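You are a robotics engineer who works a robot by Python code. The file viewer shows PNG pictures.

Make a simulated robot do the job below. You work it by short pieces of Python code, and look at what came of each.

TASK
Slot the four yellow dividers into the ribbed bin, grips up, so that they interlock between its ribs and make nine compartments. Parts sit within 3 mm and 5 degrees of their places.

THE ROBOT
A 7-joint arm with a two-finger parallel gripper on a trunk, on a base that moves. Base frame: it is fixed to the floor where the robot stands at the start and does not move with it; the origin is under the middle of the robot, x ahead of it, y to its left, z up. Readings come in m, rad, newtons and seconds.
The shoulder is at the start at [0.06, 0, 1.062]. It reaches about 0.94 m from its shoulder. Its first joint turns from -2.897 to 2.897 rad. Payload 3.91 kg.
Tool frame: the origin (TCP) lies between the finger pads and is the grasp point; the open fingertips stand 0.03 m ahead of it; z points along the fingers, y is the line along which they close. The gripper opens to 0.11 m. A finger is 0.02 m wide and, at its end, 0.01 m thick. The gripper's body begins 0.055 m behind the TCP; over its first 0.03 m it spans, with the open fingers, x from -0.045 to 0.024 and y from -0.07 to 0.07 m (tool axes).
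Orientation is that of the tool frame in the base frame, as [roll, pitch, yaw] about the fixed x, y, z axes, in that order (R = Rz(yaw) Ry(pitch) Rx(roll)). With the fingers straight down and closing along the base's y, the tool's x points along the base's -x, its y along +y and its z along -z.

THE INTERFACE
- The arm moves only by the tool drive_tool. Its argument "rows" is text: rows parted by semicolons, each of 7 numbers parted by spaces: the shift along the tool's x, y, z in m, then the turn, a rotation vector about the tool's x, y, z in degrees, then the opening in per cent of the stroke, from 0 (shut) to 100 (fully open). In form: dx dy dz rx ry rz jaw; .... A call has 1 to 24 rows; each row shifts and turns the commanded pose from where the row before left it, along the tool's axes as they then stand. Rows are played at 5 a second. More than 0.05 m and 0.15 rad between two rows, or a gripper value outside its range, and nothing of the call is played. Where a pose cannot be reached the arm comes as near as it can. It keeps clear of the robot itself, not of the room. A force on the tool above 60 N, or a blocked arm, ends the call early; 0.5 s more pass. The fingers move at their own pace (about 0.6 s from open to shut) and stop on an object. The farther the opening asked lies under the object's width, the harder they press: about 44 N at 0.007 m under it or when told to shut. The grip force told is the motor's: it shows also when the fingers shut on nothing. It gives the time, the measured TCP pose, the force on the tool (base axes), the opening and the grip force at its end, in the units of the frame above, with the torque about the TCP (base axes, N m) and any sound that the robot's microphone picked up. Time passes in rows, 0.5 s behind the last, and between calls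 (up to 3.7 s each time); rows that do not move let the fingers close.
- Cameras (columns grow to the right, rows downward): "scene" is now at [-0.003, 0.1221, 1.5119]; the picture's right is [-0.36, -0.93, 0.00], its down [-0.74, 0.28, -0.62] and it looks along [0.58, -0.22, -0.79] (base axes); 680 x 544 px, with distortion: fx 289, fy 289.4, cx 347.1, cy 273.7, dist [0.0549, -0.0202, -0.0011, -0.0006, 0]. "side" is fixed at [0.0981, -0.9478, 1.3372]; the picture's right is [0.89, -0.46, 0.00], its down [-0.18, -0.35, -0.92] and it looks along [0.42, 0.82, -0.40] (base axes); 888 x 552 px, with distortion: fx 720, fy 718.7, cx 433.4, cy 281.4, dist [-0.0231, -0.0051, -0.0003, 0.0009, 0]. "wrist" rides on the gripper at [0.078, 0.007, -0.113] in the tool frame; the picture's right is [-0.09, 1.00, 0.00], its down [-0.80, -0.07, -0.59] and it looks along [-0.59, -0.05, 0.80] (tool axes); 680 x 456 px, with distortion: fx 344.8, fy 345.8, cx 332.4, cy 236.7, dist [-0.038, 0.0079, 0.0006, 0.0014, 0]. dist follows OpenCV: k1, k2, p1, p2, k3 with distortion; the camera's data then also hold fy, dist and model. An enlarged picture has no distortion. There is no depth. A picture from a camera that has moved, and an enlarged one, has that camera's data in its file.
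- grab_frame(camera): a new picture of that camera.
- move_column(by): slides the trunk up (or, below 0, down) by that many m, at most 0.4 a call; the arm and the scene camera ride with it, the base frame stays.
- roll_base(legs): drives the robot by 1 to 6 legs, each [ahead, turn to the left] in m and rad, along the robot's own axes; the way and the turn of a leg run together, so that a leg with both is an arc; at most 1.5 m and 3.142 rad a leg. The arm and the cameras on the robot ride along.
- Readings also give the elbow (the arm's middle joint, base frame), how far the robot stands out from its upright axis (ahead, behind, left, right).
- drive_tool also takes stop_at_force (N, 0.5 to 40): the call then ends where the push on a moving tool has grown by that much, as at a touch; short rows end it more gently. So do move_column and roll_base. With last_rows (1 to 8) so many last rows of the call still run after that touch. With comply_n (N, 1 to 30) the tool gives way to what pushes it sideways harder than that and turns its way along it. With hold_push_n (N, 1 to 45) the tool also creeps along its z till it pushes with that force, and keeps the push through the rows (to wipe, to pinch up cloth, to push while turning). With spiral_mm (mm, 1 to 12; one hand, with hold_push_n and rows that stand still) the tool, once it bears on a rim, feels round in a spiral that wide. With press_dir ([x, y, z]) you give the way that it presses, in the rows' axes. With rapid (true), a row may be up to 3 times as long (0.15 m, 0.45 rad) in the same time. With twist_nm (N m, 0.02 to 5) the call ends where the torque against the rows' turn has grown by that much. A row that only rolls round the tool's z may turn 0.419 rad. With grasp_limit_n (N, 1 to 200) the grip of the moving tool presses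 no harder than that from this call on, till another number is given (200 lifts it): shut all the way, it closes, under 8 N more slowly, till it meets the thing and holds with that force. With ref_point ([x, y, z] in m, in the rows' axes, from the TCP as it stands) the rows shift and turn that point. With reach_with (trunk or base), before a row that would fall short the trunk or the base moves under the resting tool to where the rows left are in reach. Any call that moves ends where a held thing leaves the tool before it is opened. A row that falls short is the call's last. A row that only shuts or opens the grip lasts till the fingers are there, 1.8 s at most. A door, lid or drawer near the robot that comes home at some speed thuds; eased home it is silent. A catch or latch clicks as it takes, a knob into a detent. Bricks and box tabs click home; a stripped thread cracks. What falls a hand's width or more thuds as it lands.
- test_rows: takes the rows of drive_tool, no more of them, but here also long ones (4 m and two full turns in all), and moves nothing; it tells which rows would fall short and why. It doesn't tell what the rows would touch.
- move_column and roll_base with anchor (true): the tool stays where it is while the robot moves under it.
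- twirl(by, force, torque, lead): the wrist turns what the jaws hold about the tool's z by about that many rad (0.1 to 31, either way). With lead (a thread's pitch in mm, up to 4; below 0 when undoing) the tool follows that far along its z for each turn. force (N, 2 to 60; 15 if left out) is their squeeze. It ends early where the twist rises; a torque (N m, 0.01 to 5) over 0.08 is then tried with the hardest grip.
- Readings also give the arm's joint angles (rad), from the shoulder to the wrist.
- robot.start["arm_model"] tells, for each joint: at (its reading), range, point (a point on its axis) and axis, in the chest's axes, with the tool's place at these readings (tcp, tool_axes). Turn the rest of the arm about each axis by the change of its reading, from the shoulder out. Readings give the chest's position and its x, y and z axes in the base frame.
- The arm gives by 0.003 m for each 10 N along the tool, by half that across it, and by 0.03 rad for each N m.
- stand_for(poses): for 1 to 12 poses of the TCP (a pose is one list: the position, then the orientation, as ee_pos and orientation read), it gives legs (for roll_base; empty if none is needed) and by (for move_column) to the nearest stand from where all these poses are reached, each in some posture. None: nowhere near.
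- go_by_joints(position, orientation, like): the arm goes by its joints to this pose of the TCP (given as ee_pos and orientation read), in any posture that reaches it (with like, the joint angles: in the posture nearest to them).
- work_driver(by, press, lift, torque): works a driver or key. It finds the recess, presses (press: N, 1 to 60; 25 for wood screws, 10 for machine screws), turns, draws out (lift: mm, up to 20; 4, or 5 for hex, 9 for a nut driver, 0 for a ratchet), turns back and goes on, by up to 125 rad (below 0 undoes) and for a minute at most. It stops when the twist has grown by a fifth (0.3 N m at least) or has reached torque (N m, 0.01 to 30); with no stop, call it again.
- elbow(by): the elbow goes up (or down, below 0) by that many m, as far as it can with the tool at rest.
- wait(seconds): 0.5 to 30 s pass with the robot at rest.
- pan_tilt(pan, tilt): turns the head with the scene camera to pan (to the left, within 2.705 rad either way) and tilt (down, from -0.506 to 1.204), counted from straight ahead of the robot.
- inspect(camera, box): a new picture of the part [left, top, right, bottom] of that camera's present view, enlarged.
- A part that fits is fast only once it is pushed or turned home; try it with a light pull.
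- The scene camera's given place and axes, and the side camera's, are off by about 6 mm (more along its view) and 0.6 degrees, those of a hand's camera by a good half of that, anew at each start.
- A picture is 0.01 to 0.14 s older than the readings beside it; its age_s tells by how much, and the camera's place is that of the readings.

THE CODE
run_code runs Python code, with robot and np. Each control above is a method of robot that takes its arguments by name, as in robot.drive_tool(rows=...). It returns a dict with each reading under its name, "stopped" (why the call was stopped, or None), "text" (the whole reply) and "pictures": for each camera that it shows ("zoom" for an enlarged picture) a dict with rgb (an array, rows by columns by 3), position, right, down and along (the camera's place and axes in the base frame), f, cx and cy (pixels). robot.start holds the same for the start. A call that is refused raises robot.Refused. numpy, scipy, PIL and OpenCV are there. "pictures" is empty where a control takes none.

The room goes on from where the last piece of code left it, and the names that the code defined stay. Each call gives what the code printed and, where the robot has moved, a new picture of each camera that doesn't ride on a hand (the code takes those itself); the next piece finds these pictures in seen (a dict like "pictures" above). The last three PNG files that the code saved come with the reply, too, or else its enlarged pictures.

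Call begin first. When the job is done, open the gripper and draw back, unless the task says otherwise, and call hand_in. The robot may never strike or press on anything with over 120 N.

Request:
begin()

```text
The code runs in /workdir/runs/start0.
time_s: 0.0
ee_pos: [0.2467, -0.2469, 1.0709]
orientation: [-3.141, 0.0, 3.141]
contact_force: [-0.3, 0.4, -0.8]
ft_torque: [0.01, 0.04, 0.01]
gripper_width: 0.1099
grasp_force: 0.1
joint angles: [0.199, -0.131, -0.672, 2.278, -0.099, 0.969, -0.812]
elbow: [0.0362, -0.0205, 1.4429]
trunk travel left (down, up): [-0.507, 0.103]
robot x, y, heading: [0.0025, 0.0042, 0.003]
stands out: [0.304, 0.25, 0.258, 0.316]
chest position: [0.0002, 0.0008, 1.062]
chest axes: [[1.0, 0.0, 0.0], [0.0, 1.0, 0.0], [0.0, 0.0, 1.0]]
head pan, tilt: [-0.363, 0.908]
at 0 s; pictures: scene, side
```

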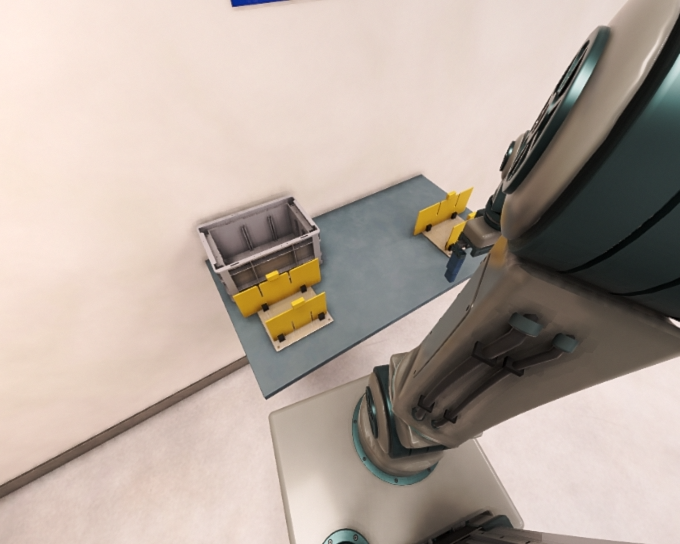

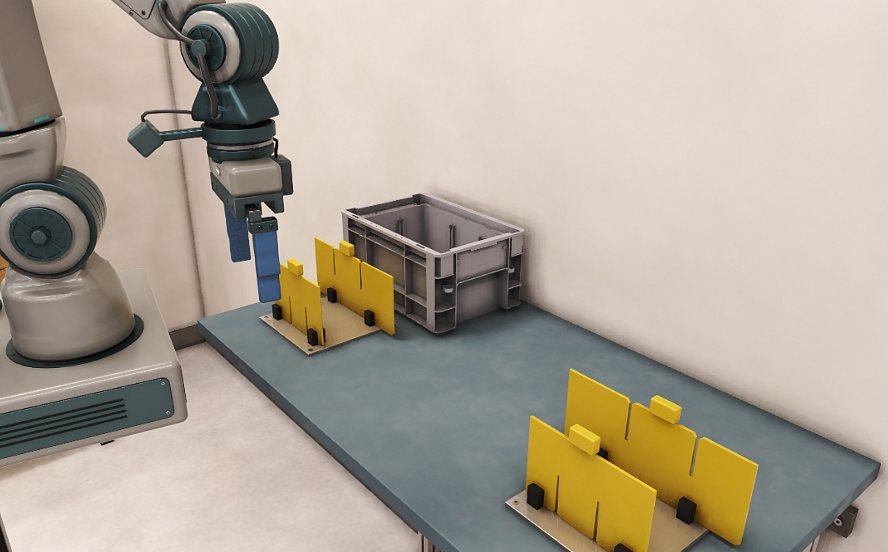

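```python
print(robot.start.keys())
print(robot.start['arm_model'])
for k,v in robot.start['pictures'].items():
    print(k,{a:b for a,b in v.items() if a!='rgb'})
r=robot.inspect(camera='side',box=[240,170,540,370])
r2=robot.inspect(camera='side',box=[490,350,790,550])
r3=robot.inspect(camera='scene',box=[180,180,380,360])
print(r['text'])
print({a:b for a,b in r['pictures']['zoom'].items() if a!='rgb'})
```

```text
dict_keys(['stopped', 'text', 'time_s', 'ee_pos', 'orientation', 'contact_force', 'ft_torque', 'gripper_width', 'grasp_force', 'joint angles', 'elbow', 'trunk travel left (down, up)', 'robot x, y, heading', 'stands out', 'chest position', 'chest axes', 'head pan, tilt', 'pictures', 'arm_model'])
{'at': [0.19967, -0.1309, -0.67213, 2.27765, -0.09913, 0.96901, -0.81088], 'range': [[-2.86234, 2.86234], [-1.46608, 2.05949], [-2.56563, 2.56563], [0.03491, 2.56563], [-2.86234, 2.86234], [-2.00713, 2.00713], [-3.00197, 3.00197]], 'point': [[0.06, 0.0, -0.1599], [0.06, 0.0, 0.0001], [0.0454, 0.0029, 0.1131], [0.0354, -0.0191, 0.3807], [0.1109, -0.104, 0.3483], [0.246, -0.2464, 0.2135], [0.2459, -0.2464, 0.1435]], 'axis': [[0.0, 0.0, -1.0], [0.1984, 0.9801, 0.0], [-0.128, 0.0259, 0.9914], [0.7604, 0.6444, 0.0813], [0.5673, -0.5979, -0.5662], [0.7253, 0.6884, -0.0003], [-0.0003, 0.0, -1.0]], 'slides': [False, False, False, False, False, False, False], 'tcp': [0.2459, -0.2464, 0.0085], 'tool_axes': [[-1.0, 0.0007, 0.0003], [0.0007, 1.0, -0.0001], [-0.0003, 0.0, -1.0]]}
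scene {'position': array([-0.003 ,  0.1221,  1.5119]), 'right': array([-0.3558, -0.9345,  0.    ]), 'down': array([-0.7362,  0.2803, -0.616 ]), 'along': array([ 0.5757, -0.2192, -0.7878]), 'f': 289.0, 'cx': 347.1, 'cy': 273.7, 'fy': 289.4, 'dist': array([ 0.0549, -0.0202, -0.0011, -0.0006,  0.    ]), 'model': 'radial', 'age_s': 0.104}
wrist {'position': array([ 0.1678, -0.238 ,  1.1847]), 'right': array([ 8.850e-02,  9.961e-01, -6.000e-04]), 'down': array([ 0.8009, -0.0708,  0.5945]), 'along': array([ 0.5922, -0.0531, -0.8041]), 'f': 344.8, 'cx': 332.4, 'cy': 236.7, 'fy': 345.8, 'dist': array([-0.038 ,  0.0079,  0.0006,  0.0014,  0.    ]), 'model': 'radial', 'age_s': 0.122}
side {'position': array([ 0.0981, -0.9478,  1.3372]), 'right': array([ 0.8896, -0.4567,  0.    ]), 'down': array([-0.1807, -0.3521, -0.9183]), 'along': array([ 0.4194,  0.817 , -0.3958]), 'f': 720.0, 'cx': 433.4, 'cy': 281.4, 'fy': 718.7, 'dist': array([-0.0231, -0.0051, -0.0003,  0.0009,  0.    ]), 'model': 'radial', 'age_s': 0.131}
2.73 times; it has an f, cx and cy of its own
{'position': array([ 0.0981, -0.9478,  1.3372]), 'right': array([ 0.8896, -0.4567,  0.    ]), 'down': array([-0.1807, -0.3521, -0.9183]), 'along': array([ 0.4194,  0.817 , -0.3958]), 'f': 1968.9, 'cx': 563.4, 'cy': 305.7, 'age_s': 0.131}
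at 0 s; pictures: 002_zoom.png, 003_zoom.png, 004_zoom.png
```

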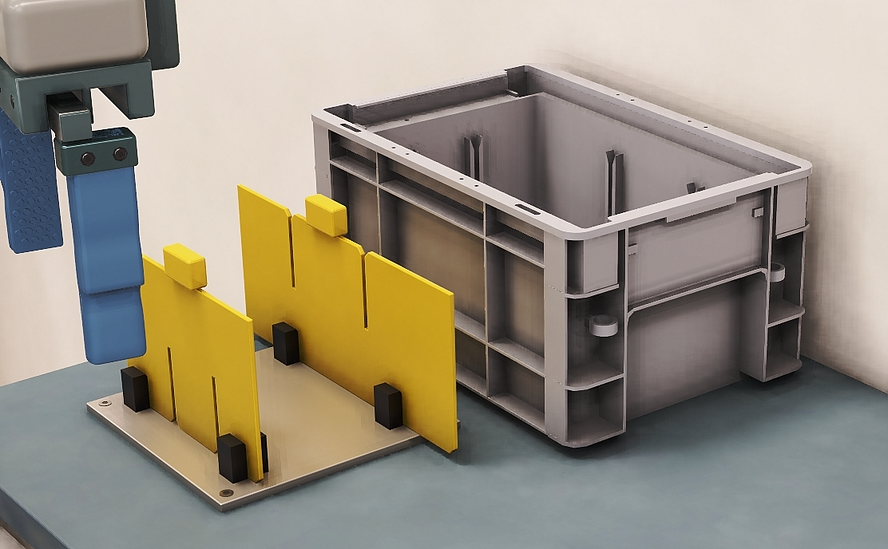

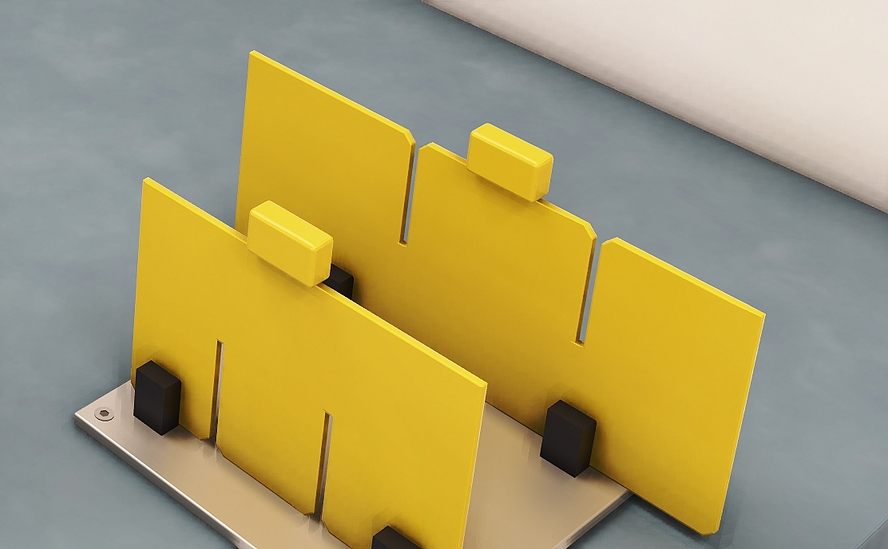

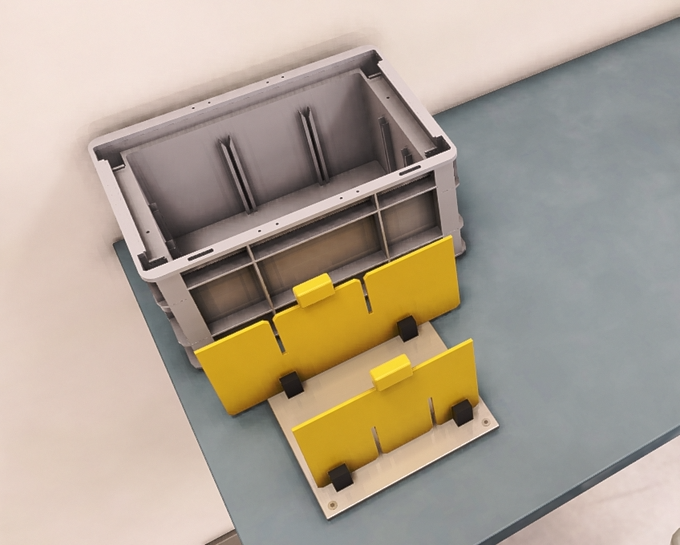

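```python
import cv2, pickle
from PIL import Image, ImageDraw
from scipy.spatial.transform import Rotation as Rot
np.set_printoptions(precision=4,suppress=True,linewidth=150)
def camR(p): return np.array([p['right'],p['down'],p['along']],float)
def K(p): return np.array([[p['f'],0,p['cx']],[0,p.get('fy',p['f']),p['cy']],[0,0,1.]])
def ray(p,uv):
    d=np.array(p.get('dist',np.zeros(5)),float)
    n=cv2.undistortPoints(np.array([[uv]],float),K(p),d)[0,0]
    v=camR(p).T@np.array([n[0],n[1],1.]); return np.array(p['position'],float),v/np.linalg.norm(v)
def proj(p,X):
    X=np.atleast_2d(np.array(X,float))
    Xc=(X-p['position'])@camR(p).T
    return cv2.projectPoints(Xc,np.zeros(3),np.zeros(3),K(p),np.array(p.get('dist',np.zeros(5)),float))[0][:,0]
def tri(*obs):
    A=np.zeros((3,3));b=np.zeros(3);rs=[]
    for p,uv in obs:
        o,v=ray(p,uv);M=np.eye(3)-np.outer(v,v);A+=M;b+=M@o;rs.append((o,M))
    X=np.linalg.solve(A,b)
    return X,[round(float(np.linalg.norm(M@(X-o))),4) for o,M in rs]
def onz(p,uv,z):
    o,v=ray(p,uv);return o+v*(z-o[2])/v[2]
zs=r['pictures']['zoom'];zs2=r2['pictures']['zoom'];zc=r3['pictures']['zoom']
for n,a,b in [('long grip',(326,203),(314,286)),('short grip',(184,252),(391,367)),('long TL',(239,185),(195,351)),('long TR',(453,293),(453,237)),('short TR',(251,319),(472,339)),('plate FR screw',(227,492),(486,422)),('plate FL screw',(105,403),(332,505)),('bin FR',(575,235),(455,153)),('bin BR',(811,165),(372,47)),('bin FL',(313,114),(143,277)),('bin BL',(528,64),(90,144))]:
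    print(n,*tri((zs,a),(zc,b)))
sc=robot.start['pictures']['scene'];sd=robot.start['pictures']['side']
print(tri((sc,(453,193)),(sd,(665,402))))
print(tri((sc,(416,212)),(sd,(571,369))))
print(tri((sc,(473,188)),(sd,(758,464))))
Image.fromarray(robot.start['pictures']['wrist']['rgb']).save('w.png')
```

```text
long grip [0.4937 0.1386 0.9154] [0.0042, 0.0042]
short grip [0.3909 0.0982 0.9155] [0.0042, 0.0042]
long TL [0.4736 0.2454 0.8976] [0.0061, 0.0061]
long TR [0.5201 0.008  0.8984] [0.0034, 0.0034]
short TR [0.4058 0.0267 0.8978] [0.004, 0.004]
plate FR screw [0.3844 0.0269 0.793 ] [0.0036, 0.0036]
plate FL screw [0.3547 0.1771 0.7915] [0.0046, 0.0046]
bin FR [ 0.5867 -0.018   0.933 ] [0.0054, 0.0054]
bin BR [0.769  0.0158 0.935 ] [0.0042, 0.0042]
bin FL [0.5366 0.2693 0.9317] [0.0069, 0.0069]
bin BL [0.7139 0.2992 0.9362] [0.0072, 0.0072]
(array([ 0.6143, -0.4834,  0.9206]), [0.0029, 0.0029])
(array([ 0.5991, -0.3453,  0.8945]), [0.0042, 0.0042])
(array([ 0.6389, -0.586 ,  0.8988]), [0.0007, 0.0007])
at 0 s; pictures: w.png
```

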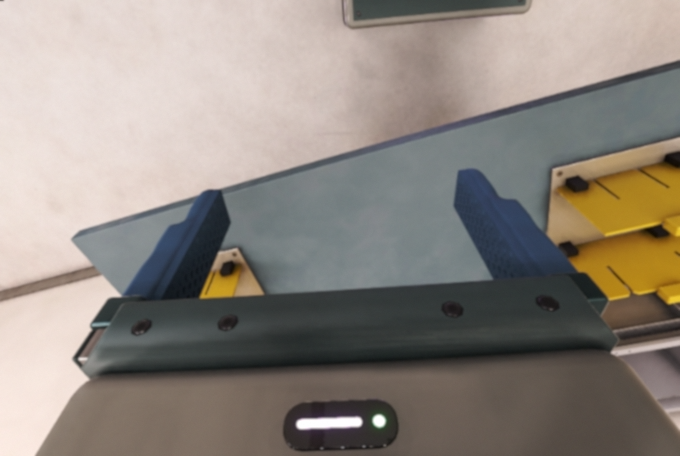

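```python
D0=np.diag([-1.,1,-1])
def Rpsi(psi,tilt=0,roll=0):
    return Rot.from_euler('z',psi,degrees=True).as_matrix()@D0@Rot.from_euler('y',tilt,degrees=True).as_matrix()@Rot.from_euler('x',roll,degrees=True).as_matrix()
def pose6(p,R): return list(map(float,p))+list(map(float,Rot.from_matrix(R).as_euler('xyz')))
S={'last':robot.start,'jaw':100}
def cur(rd=None):
    rd=rd or S['last'];return np.array(rd['ee_pos'],float),Rot.from_euler('xyz',rd['orientation']).as_matrix()
for psi in(-79,101):
    P=[pose6([0.614,-0.483,0.93],Rpsi(psi)),pose6([0.614,-0.483,1.08],Rpsi(psi)),pose6([0.68,0.145,1.09],Rpsi(psi)),pose6([0.68,0.145,0.92],Rpsi(psi)),pose6([0.39,0.1,0.92],Rpsi(psi)),pose6([0.65,0.18,1.09],Rpsi(10))]
    print(robot.stand_for(poses=P)['text'])
def rowto(p,R,p0,R0,jaw=100):
    d=R0.T@(np.array(p)-p0);rv=Rot.from_matrix(R0.T@R).as_rotvec(degrees=True)
    return ' '.join('%.5f'%x for x in list(d)+list(rv))+' %.1f'%jaw
p0,R0=cur()
for p,psi in[([0.614,-0.483,1.08],-79),([0.614,-0.483,0.93],-79),([0.68,0.145,1.09],-79),([0.68,0.145,1.09],101),([0.68,0.145,1.15],10)]:
    print(p,psi,robot.test_rows(rows=rowto(p,Rpsi(psi),p0,R0))['text'])
```

```text
legs: [[0.0, -0.785], [0.2121, 0.0], [0.0, 0.785]]
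by: 0.1
legs: [[0.0, -0.785], [0.2121, 0.0], [0.0, 0.785]]
by: 0.1
[0.614, -0.483, 1.08] -79 would fall short: row 1 (row 1: the arm is stretched; short by 0.035 m and 0.105 rad; no clear posture reaches the last pose from here; it does with the base 0.2 m ahead and 0.0 to the left; it does with the tool turned by [-0.297, -0.436, 0.0] rad about the base axes; with reach_with the robot looks for a place from which the rows are in reach)
[0.614, -0.483, 0.93] -79 would fall short: row 1 (row 1: the arm is stretched; short by 0.004 m and 0.0 rad; the last pose is in reach with the trunk moved by 0.05 m; with reach_with the robot looks for a place from which the rows are in reach)
[0.68, 0.145, 1.09] -79 every row is in reach
[0.68, 0.145, 1.09] 101 every row is in reach
[0.68, 0.145, 1.15] 10 every row is in reach
at 0 s; pictures: scene, side
```

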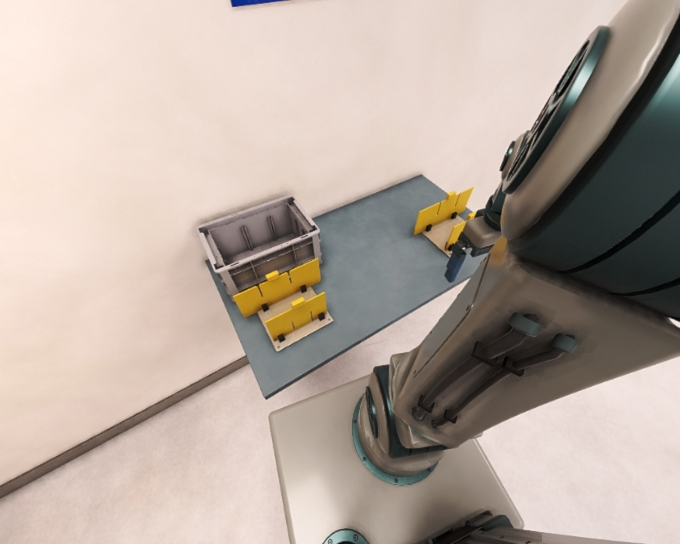

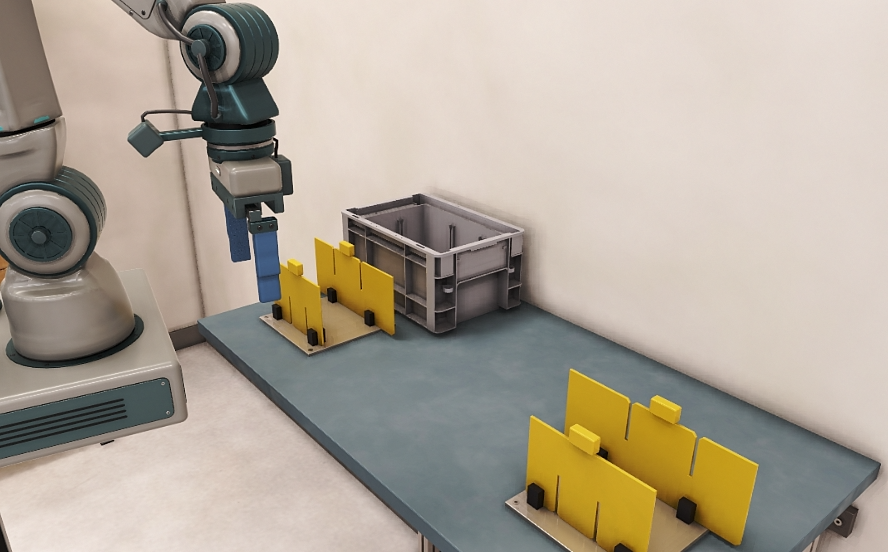

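```python
print('table FL',tri((sc,(266,396)),(sd,(198,320))))
print('table BR',tri((sc,(421,174)),(sd,(881,463))))
print('plat FL',tri((sc,(271,412)),(sd,(143,271))))
for uv in[(266,396),(350,345),(440,292)]: print(onz(sc,uv,0.785))
for uv in[(198,320),(456,548),(881,463)]: print(onz(sd,uv,0.785))
for z in(0.85,0.88,0.9):print(z,onz(sd,(180,366),z),onz(sd,(143,271),z),onz(sc,(271,412),z))
w=robot.start['pictures']['wrist']
for z in (0.2,0.3,0.8,0.88):print(z,onz(w,(347,25),z),onz(w,(530,10),z))
```

```text
table FL (array([0.2481, 0.2309, 0.7848]), [0.0038, 0.0038])
table BR (array([ 0.9122, -0.5643,  0.7902]), [0.0031, 0.0031])
plat FL (array([0.1737, 0.2101, 0.8992]), [0.0053, 0.0053])
[0.252  0.2312 0.785 ]
[ 0.2998 -0.0015  0.785 ]
[ 0.3624 -0.318   0.785 ]
[0.2441 0.2276 0.785 ]
[ 0.3826 -0.4451  0.785 ]
[ 0.9143 -0.5622  0.785 ]
0.85 [ 0.1788 -0.0429  0.85  ] [0.1763 0.3352 0.85  ] [0.1938 0.2177 0.85  ]
0.88 [ 0.1739 -0.0986  0.88  ] [0.1715 0.2562 0.88  ] [0.1849 0.2133 0.88  ]
0.9 [ 0.1705 -0.1358  0.9   ] [0.1683 0.2035 0.9   ] [0.179  0.2104 0.9   ]
0.2 [ 0.2504 -0.2102  0.2   ] [0.2541 0.235  0.2   ]
0.3 [ 0.242 -0.213  0.3  ] [0.2453 0.187  0.3   ]
0.8 [ 0.2001 -0.2271  0.8   ] [ 0.2015 -0.0532  0.8   ]
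0.88 [ 0.1934 -0.2294  0.88  ] [ 0.1945 -0.0916  0.88  ]
at 0 s; pictures: none, as the robot has not moved
```

```python
ims=[]
for pan,tilt in[(2.4,1.0),(-2.4,1.0),(0.6,1.2)]:
    rd=robot.pan_tilt(pan=pan,tilt=tilt)
    p=robot.grab_frame(camera='scene')['pictures']['scene']
    ims.append(p['rgb'])
Image.fromarray(np.hstack(ims)).save('around.png')
rd=robot.pan_tilt(pan=0.0,tilt=0.9);S['last']=rd
print(rd['text'])
```

```text
time_s: 11.4
ee_pos: [0.2467, -0.2469, 1.0709]
orientation: [-3.141, 0.0, 3.141]
contact_force: [-0.6, 0.2, 0.2]
ft_torque: [0.03, -0.01, -0.03]
gripper_width: 0.1099
grasp_force: 0.0
joint angles: [0.199, -0.131, -0.672, 2.278, -0.099, 0.969, -0.812]
elbow: [0.0362, -0.0205, 1.4429]
trunk travel left (down, up): [-0.507, 0.103]
robot x, y, heading: [0.0025, 0.0042, 0.003]
stands out: [0.304, 0.25, 0.258, 0.316]
chest position: [0.0002, 0.0008, 1.062]
chest axes: [[1.0, 0.0, 0.0], [0.0, 1.0, 0.0], [0.0, 0.0, 1.0]]
head pan, tilt: [0.002, 0.902]
at 11 s; pictures: scene, side
```

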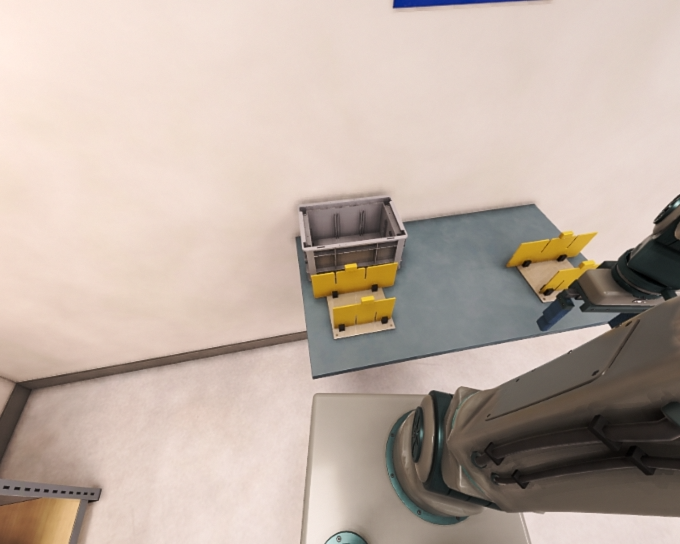

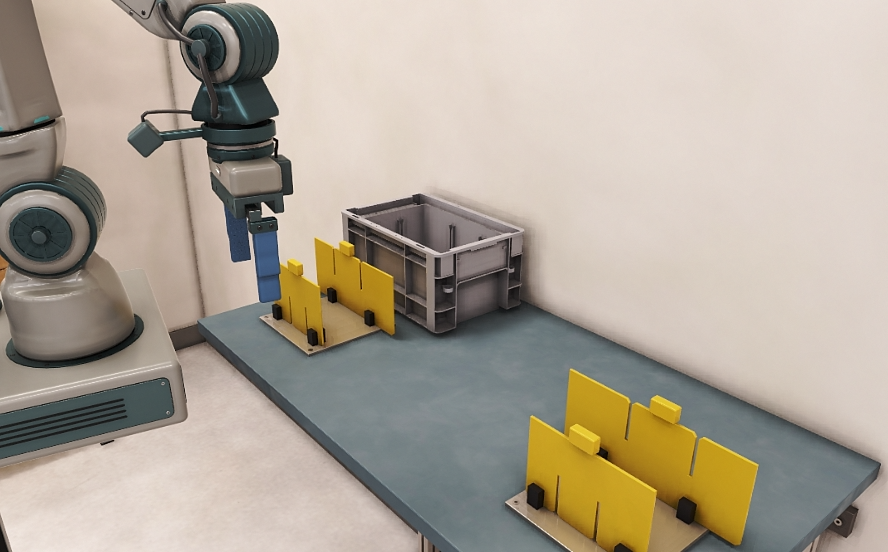

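View /workdir/runs/start0/around.png

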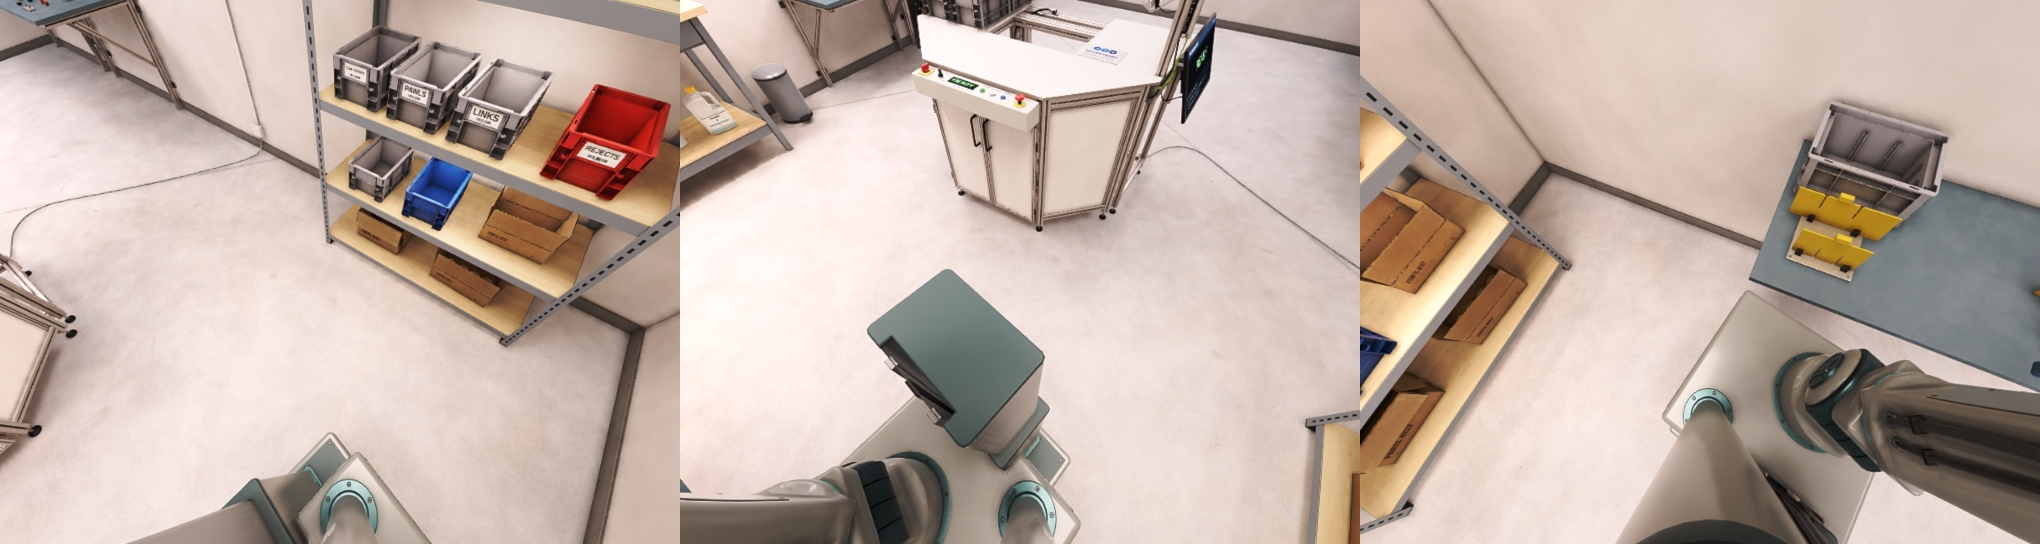

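```python
rd=robot.move_column(by=0.06)
rd=robot.roll_base(legs=[[-0.12,0],[0,-0.8],[0.16,0],[0,0.98],[0.045,0]]);S['last']=rd
print(rd['text'])
```

```text
time_s: 20.3
ee_pos: [0.3199, -0.3048, 1.1306]
orientation: [3.14, -0.002, -2.965]
contact_force: [-0.7, -0.1, 0.4]
ft_torque: [0.04, 0.01, 0.0]
gripper_width: 0.1099
grasp_force: 0.0
joint angles: [0.199, -0.131, -0.674, 2.276, -0.099, 0.97, -0.812]
elbow: [0.0717, -0.1183, 1.5017]
trunk travel left (down, up): [-0.567, 0.043]
robot x, y, heading: [0.0339, -0.1099, 0.176]
stands out: [0.304, 0.257, 0.258, 0.317]
chest position: [0.0345, -0.1068, 1.1222]
chest axes: [[0.984, 0.178, -0.0005], [-0.178, 0.984, 0.0], [0.0005, 0.0001, 1.0]]
head pan, tilt: [0.002, 0.902]
at 20 s; pictures: scene, side
```

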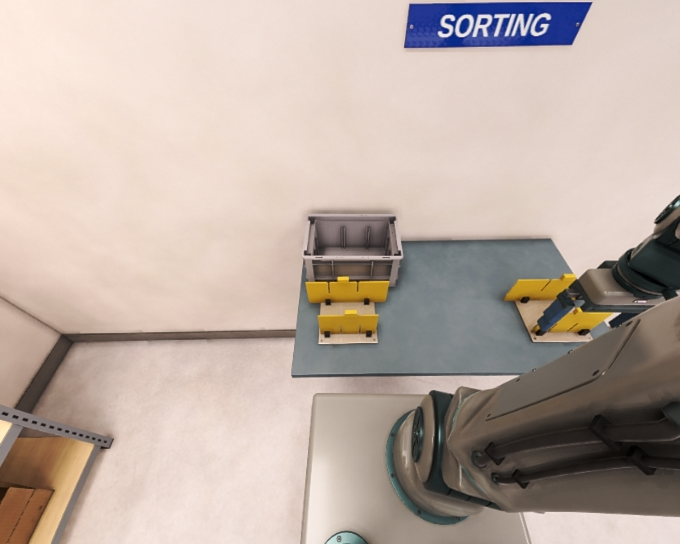

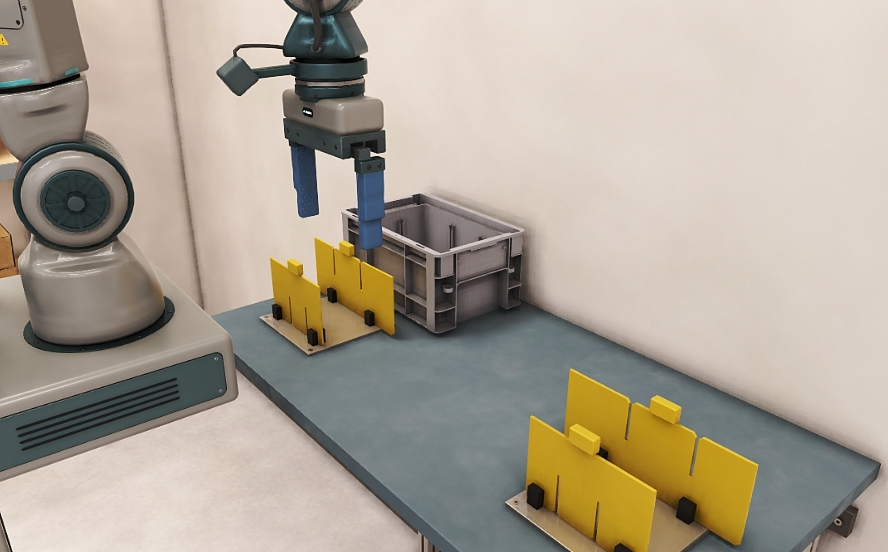

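```python
def brief(rd):
    p,R=cur(rd);rv=Rot.from_matrix(R@D0.T).as_euler('xyz',degrees=True)
    print('t',rd['time_s'],'p',p,'rx,ry,psi',rv.round(2),'F',rd['contact_force'],'T',rd['ft_torque'],'w',rd['gripper_width'],'g',rd['grasp_force'],'stop',rd['stopped'])
    known=('time_s','ee_pos','orientation','contact_force','ft_torque','gripper_width','grasp_force','joint angles','elbow','trunk travel','robot x','stands out','chest','head pan')
    for l in rd['text'].split('\n'):
        if l.strip() and not l.startswith(known): print('   >',l)
def mkrows(p,R,p0,R0,jaw,step=0.03,astep=6.,n=None,ease=True):
    rv=Rot.from_matrix(R0.T@R).as_rotvec()
    d=np.array(p,float)-p0
    if n is None: n=max(1,int(np.ceil(max(np.linalg.norm(d)/step,np.degrees(np.linalg.norm(rv))/astep))))
    rows=[]
    for i in range(n):
        Ri=R0@Rot.from_rotvec(rv*i/n).as_matrix()
        rows.append(' '.join('%.6f'%x for x in list(Ri.T@d/n)+list(np.degrees(rv)/n))+' %.1f'%jaw)
    return rows
def goto(p,R=None,jaw=None,step=0.03,astep=6.,settle=1,quiet=False,**kw):
    p0,R0=cur()
    if R is None:R=R0
    if jaw is None: jaw=S['jaw']
    S['jaw']=jaw
    rows=mkrows(p,R,p0,R0,jaw,step,astep)+['0 0 0 0 0 0 %.1f'%jaw]*settle
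    for i in range(0,len(rows),24):
        rd=robot.drive_tool(rows=';'.join(rows[i:i+24]),**kw);S['last']=rd
        if rd['stopped']:break
    if not quiet or rd['stopped']: brief(rd)
    return rd
V={}
def snap(name,cam='wrist',box=None):
    if box is None: p=robot.grab_frame(camera=cam)['pictures'][cam]
    else: p=robot.inspect(camera=cam,box=[int(round(b)) for b in box])['pictures']['zoom']
    p=dict(p);p['tcp'],p['R']=cur();p['cam']=cam;V[name]=p
    return p
def save(name,im): Image.fromarray(im).save(name+'.png')
rd=goto([0.55,0.12,1.12],Rpsi(10))
print(rd['joint angles'],rd['pictures'].keys())
p=snap('a1');save('a1',p['rgb'])
print({a:b for a,b in p.items() if a!='rgb'})
```

```text
t 24.3 p [0.5496 0.1194 1.1205] rx,ry,psi [ 0.09  0.17 10.12] F [0.5, -0.8, -0.4] T [-0.02, 0.01, 0.01] w 0.1099 g 0.1 stop None
   > joints allow a turn about the tool's z of: [3.665, -4.189]
[-0.316, 0.389, -0.072, 1.679, 0.03, 1.077, 0.236] dict_keys([])
{'position': array([0.472 , 0.1121, 1.2328]), 'right': array([-0.0893,  0.996 , -0.0005]), 'down': array([0.8014, 0.0722, 0.5937]), 'along': array([ 0.5914,  0.0525, -0.8047]), 'f': 344.8, 'cx': 332.4, 'cy': 236.7, 'fy': 345.8, 'dist': array([-0.038 ,  0.0079,  0.0006,  0.0014,  0.    ]), 'model': 'radial', 'age_s': 0.115, 'tcp': array([0.5496, 0.1194, 1.1205]), 'R': array([[-0.9844, -0.1757, -0.0032],
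       [-0.1757,  0.9844,  0.001 ],
       [ 0.003 ,  0.0016, -1.    ]]), 'cam': 'wrist'}
at 24 s; pictures: scene, side, a1.png
```

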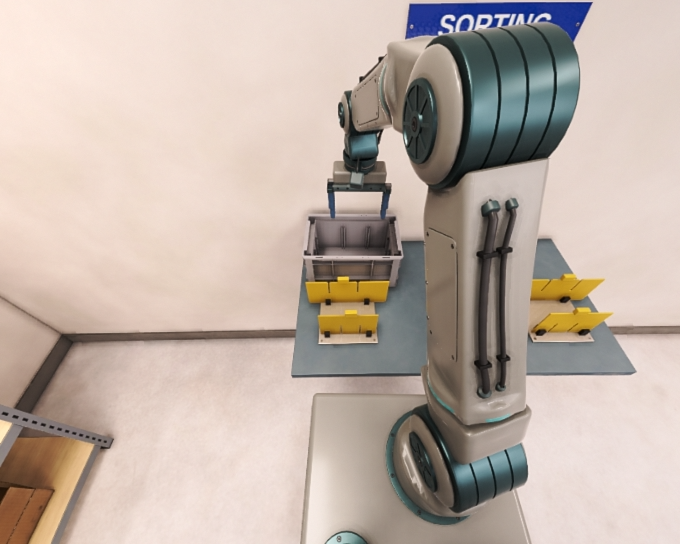

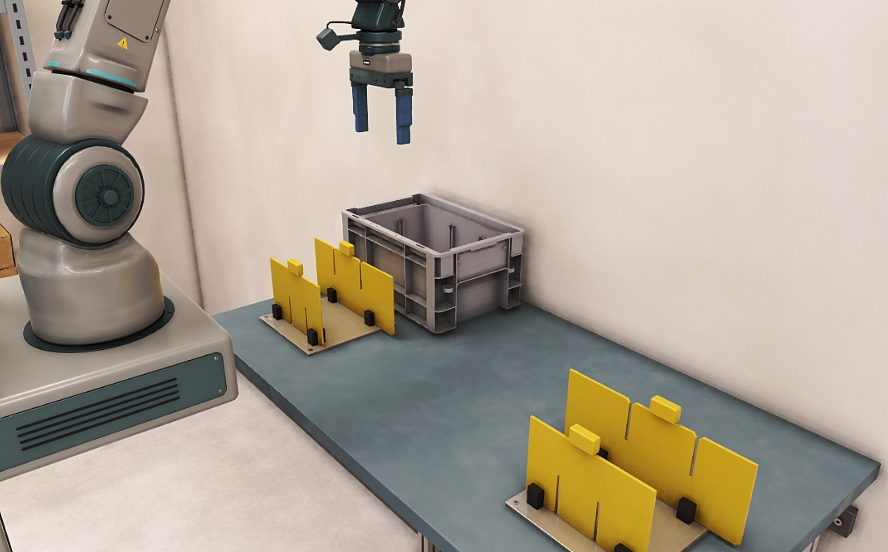

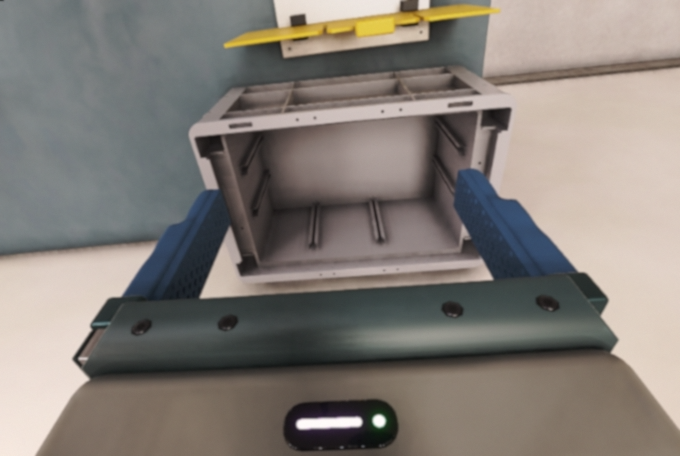

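```python
p=snap('a1z',box=[180,70,520,298]);save('a1z',p['rgb'])
print(p['rgb'].shape,p['f'],p['cx'],p['cy'])
p=snap('a1z2',box=[290,180,404,256]);save('a1z2',p['rgb'])
p=snap('a1z3',box=[210,0,510,100]);save('a1z3',p['rgb'])
```

```text
(455, 680, 3) 677.7 305.1 333.4
at 24 s; pictures: a1z.png, a1z2.png, a1z3.png
```

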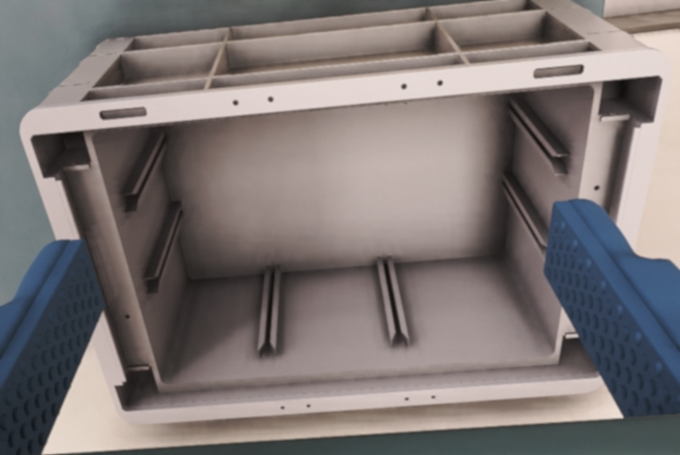

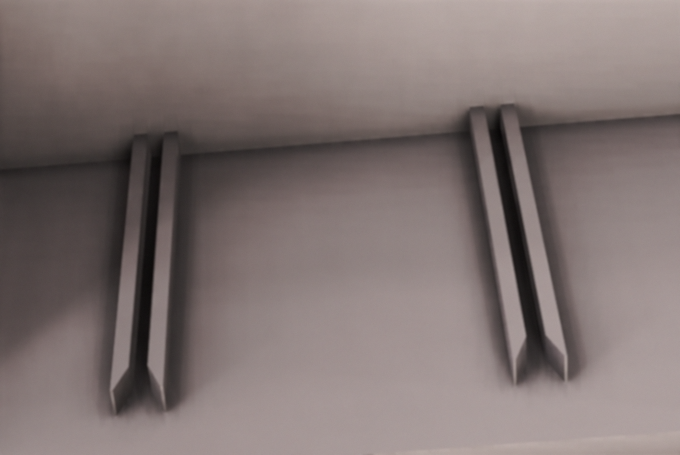

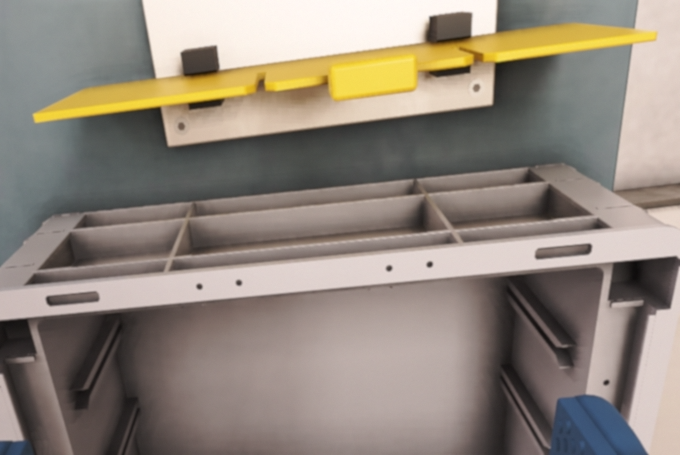

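```python
Hpx=[(235,102),(270,99),(404,86),(440,83),(282,407),(308,405),(406,399),(433,397)]
H0=np.array([onz(V['a1z'],u,0.933) for u in Hpx]);print(H0)
def boxat(p,X,w=114,h=76):
    u=proj(p,X).mean(0)
    W,Hh=p['rgb'].shape[1],p['rgb'].shape[0]
    l=np.clip(u[0]-w/2,0,W-w);t=np.clip(u[1]-h/2,0,Hh-h)
    return [l,t,l+w,t+h],(0<=u[0]<W and 0<=u[1]<Hh)
def holeviews(name):
    p=snap(name)
    for k in range(4):
        b,ok=boxat(p,H0[2*k:2*k+2])
        if ok and proj(p,H0[2*k:2*k+2])[:,1].max()<290: snap(name+'_h%d'%k,box=b)
    return p
holeviews('a1')
goto([0.615,0.13,1.06],Rpsi(10));holeviews('a2')
goto([0.64,0.20,1.12],Rpsi(-35));holeviews('a3')
goto([0.64,0.18,1.12],Rpsi(-79));holeviews('a4')
goto([0.645,0.15,1.05],Rpsi(-79));holeviews('a5')
print(S['last']['joint angles'])
save('m',np.vstack([np.hstack([V['a2']['rgb'],V['a3']['rgb']]),np.hstack([V['a4']['rgb'],V['a5']['rgb']])]))
print(V.keys())
```

```text
[[0.5693 0.0897 0.933 ]
 [0.5666 0.105  0.933 ]
 [0.5559 0.1624 0.933 ]
 [0.5532 0.1777 0.933 ]
 [0.748  0.1228 0.933 ]
 [0.745  0.1381 0.933 ]
 [0.735  0.1955 0.933 ]
 [0.732  0.2111 0.933 ]]
t 25.3 p [0.6165 0.1296 1.0597] rx,ry,psi [-0.03 -0.23  9.66] F [0.1, -0.9, 0.2] T [0.03, -0.01, -0.01] w 0.1099 g 0.1 stop None
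   > joints allow a turn about the tool's z of: [3.491, -3.84]
t 27.3 p [0.6391 0.2008 1.1185] rx,ry,psi [ -0.38  -0.11 -34.64] F [0.1, 0.9, 0.3] T [0.01, -0.02, -0.01] w 0.1099 g 0.1 stop None
   > joints allow a turn about the tool's z of: [2.269, -4.538]
t 29.3 p [0.6388 0.1801 1.1206] rx,ry,psi [  0.15  -0.11 -79.04] F [0.1, -0.1, -0.7] T [0.02, 0.0, 0.02] w 0.1099 g 0.2 stop None
   > joints allow a turn about the tool's z of: [1.571, -5.236]
t 30.5 p [0.6441 0.1504 1.0506] rx,ry,psi [  0.15  -0.11 -78.99] F [0.0, -0.2, 0.4] T [-0.01, -0.02, 0.0] w 0.1099 g 0.1 stop None
   > joints allow a turn about the tool's z of: [1.745, -5.411]
[-0.468, 0.74, -0.377, 1.342, 0.281, 1.108, 1.614]
dict_keys(['a1', 'a1z', 'a1z2', 'a1z3', 'a1_h0', 'a1_h1', 'a1_h2', 'a1_h3', 'a2', 'a2_h0', 'a2_h1', 'a2_h2', 'a2_h3', 'a3', 'a3_h0', 'a3_h1', 'a3_h2', 'a3_h3', 'a4', 'a4_h0', 'a4_h1', 'a4_h2', 'a4_h3', 'a5', 'a5_h0', 'a5_h1', 'a5_h2', 'a5_h3'])
at 30 s; pictures: scene, side, m.png
```

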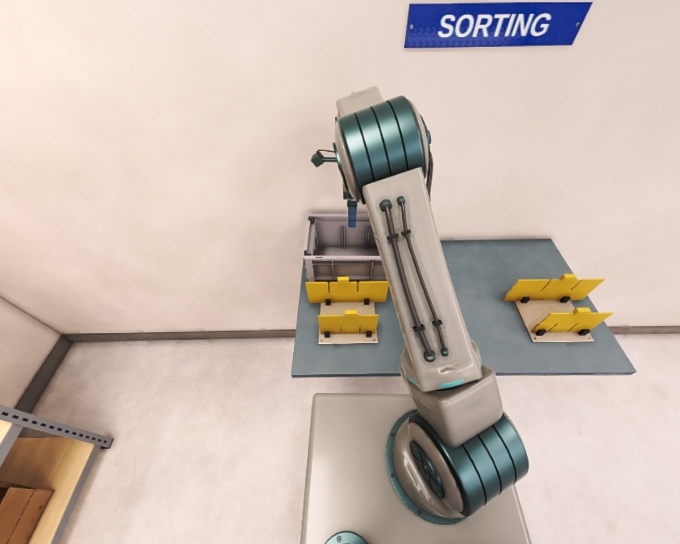

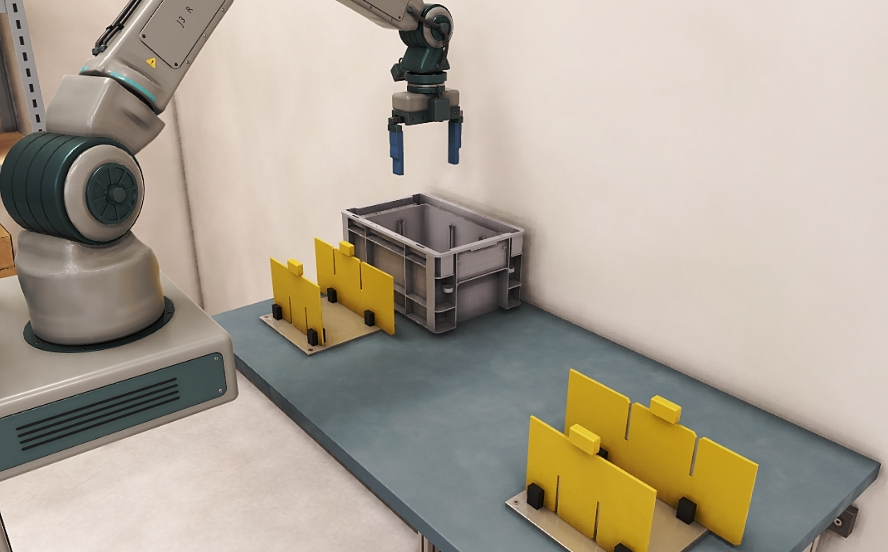

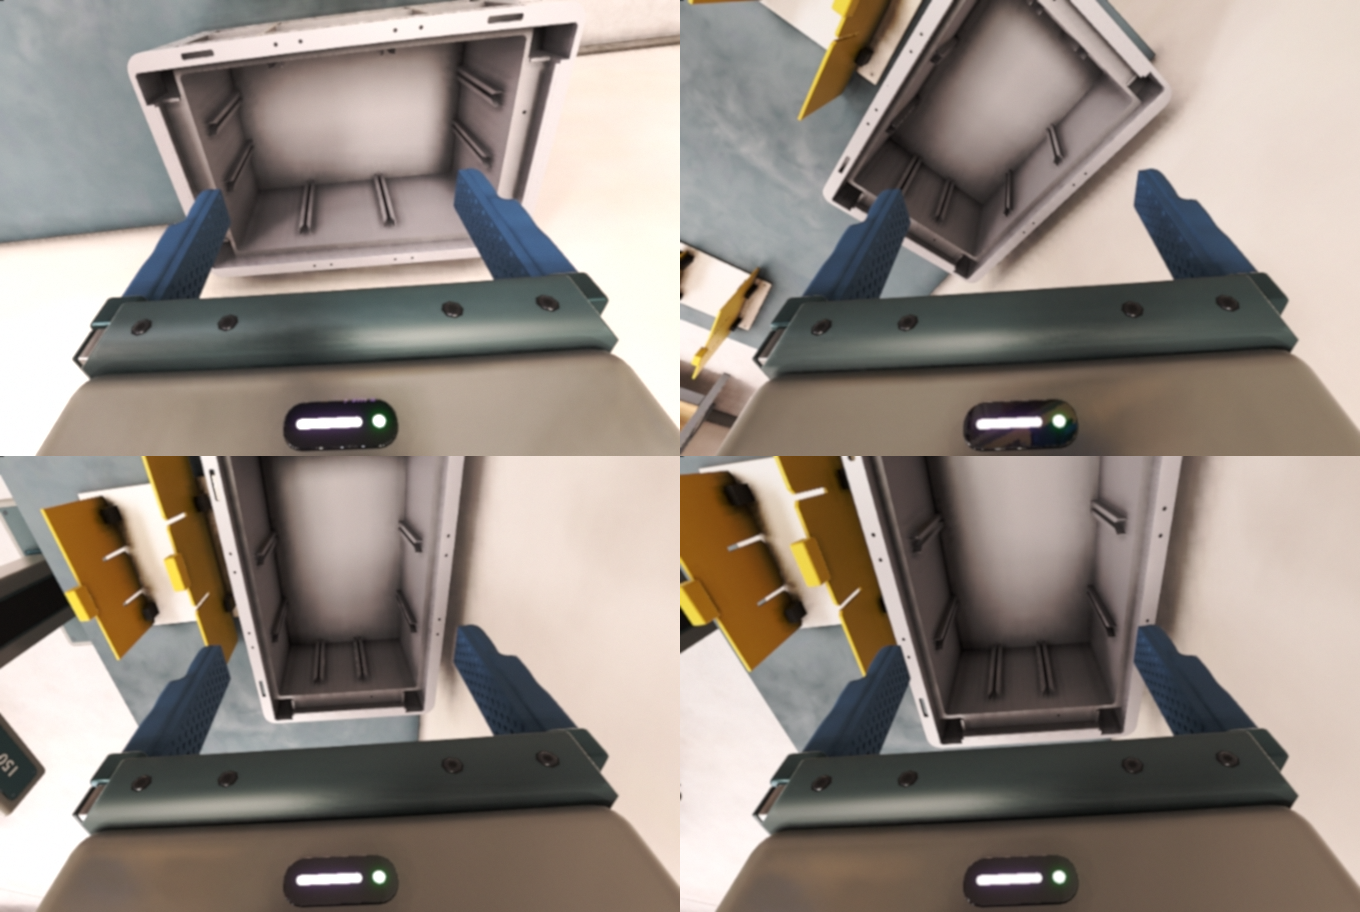

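```python
snap('a5_r',box=[285,175,399,251])
snap('a5_r2',box=[200,40,314,116]);snap('a5_r3',box=[370,20,484,96])
goto([0.60,0.13,1.10],Rpsi(10),quiet=True);holeviews('a6')
goto([0.64,0.09,1.11],Rpsi(55));holeviews('a7')
goto([0.655,0.10,1.12],Rpsi(101));holeviews('a8')
goto([0.65,0.135,1.05],Rpsi(101));holeviews('a9')
print(S['last']['joint angles'])
snap('a9_r',box=[285,175,399,251])
save('m',np.vstack([np.hstack([V['a5_r']['rgb'],V['a9_r']['rgb']]),np.hstack([V['a8']['rgb'],V['a9']['rgb']])]))
```

```text
t 36.0 p [0.6389 0.0891 1.1101] rx,ry,psi [ 0.38  0.06 55.15] F [-0.5, 0.0, -0.2] T [-0.02, 0.0, 0.01] w 0.1099 g 0.0 stop None
   > joints allow a turn about the tool's z of: [4.189, -2.967]
t 38.1 p [0.6554 0.101  1.1195] rx,ry,psi [  0.09  -0.   100.93] F [-0.9, 0.5, -0.3] T [0.0, -0.02, 0.02] w 0.1099 g 0.0 stop None
   > joints allow a turn about the tool's z of: [4.887, -2.094]
t 39.3 p [0.651  0.1344 1.0498] rx,ry,psi [ -0.32   0.11 100.7 ] F [-0.5, -0.1, -0.1] T [-0.02, 0.0, 0.0] w 0.1099 g 0.0 stop None
   > joints allow a turn about the tool's z of: [4.887, -2.094]
[-0.063, 0.717, 0.244, 1.354, -0.185, 1.087, -1.244]
at 39 s; pictures: scene, side, m.png
```

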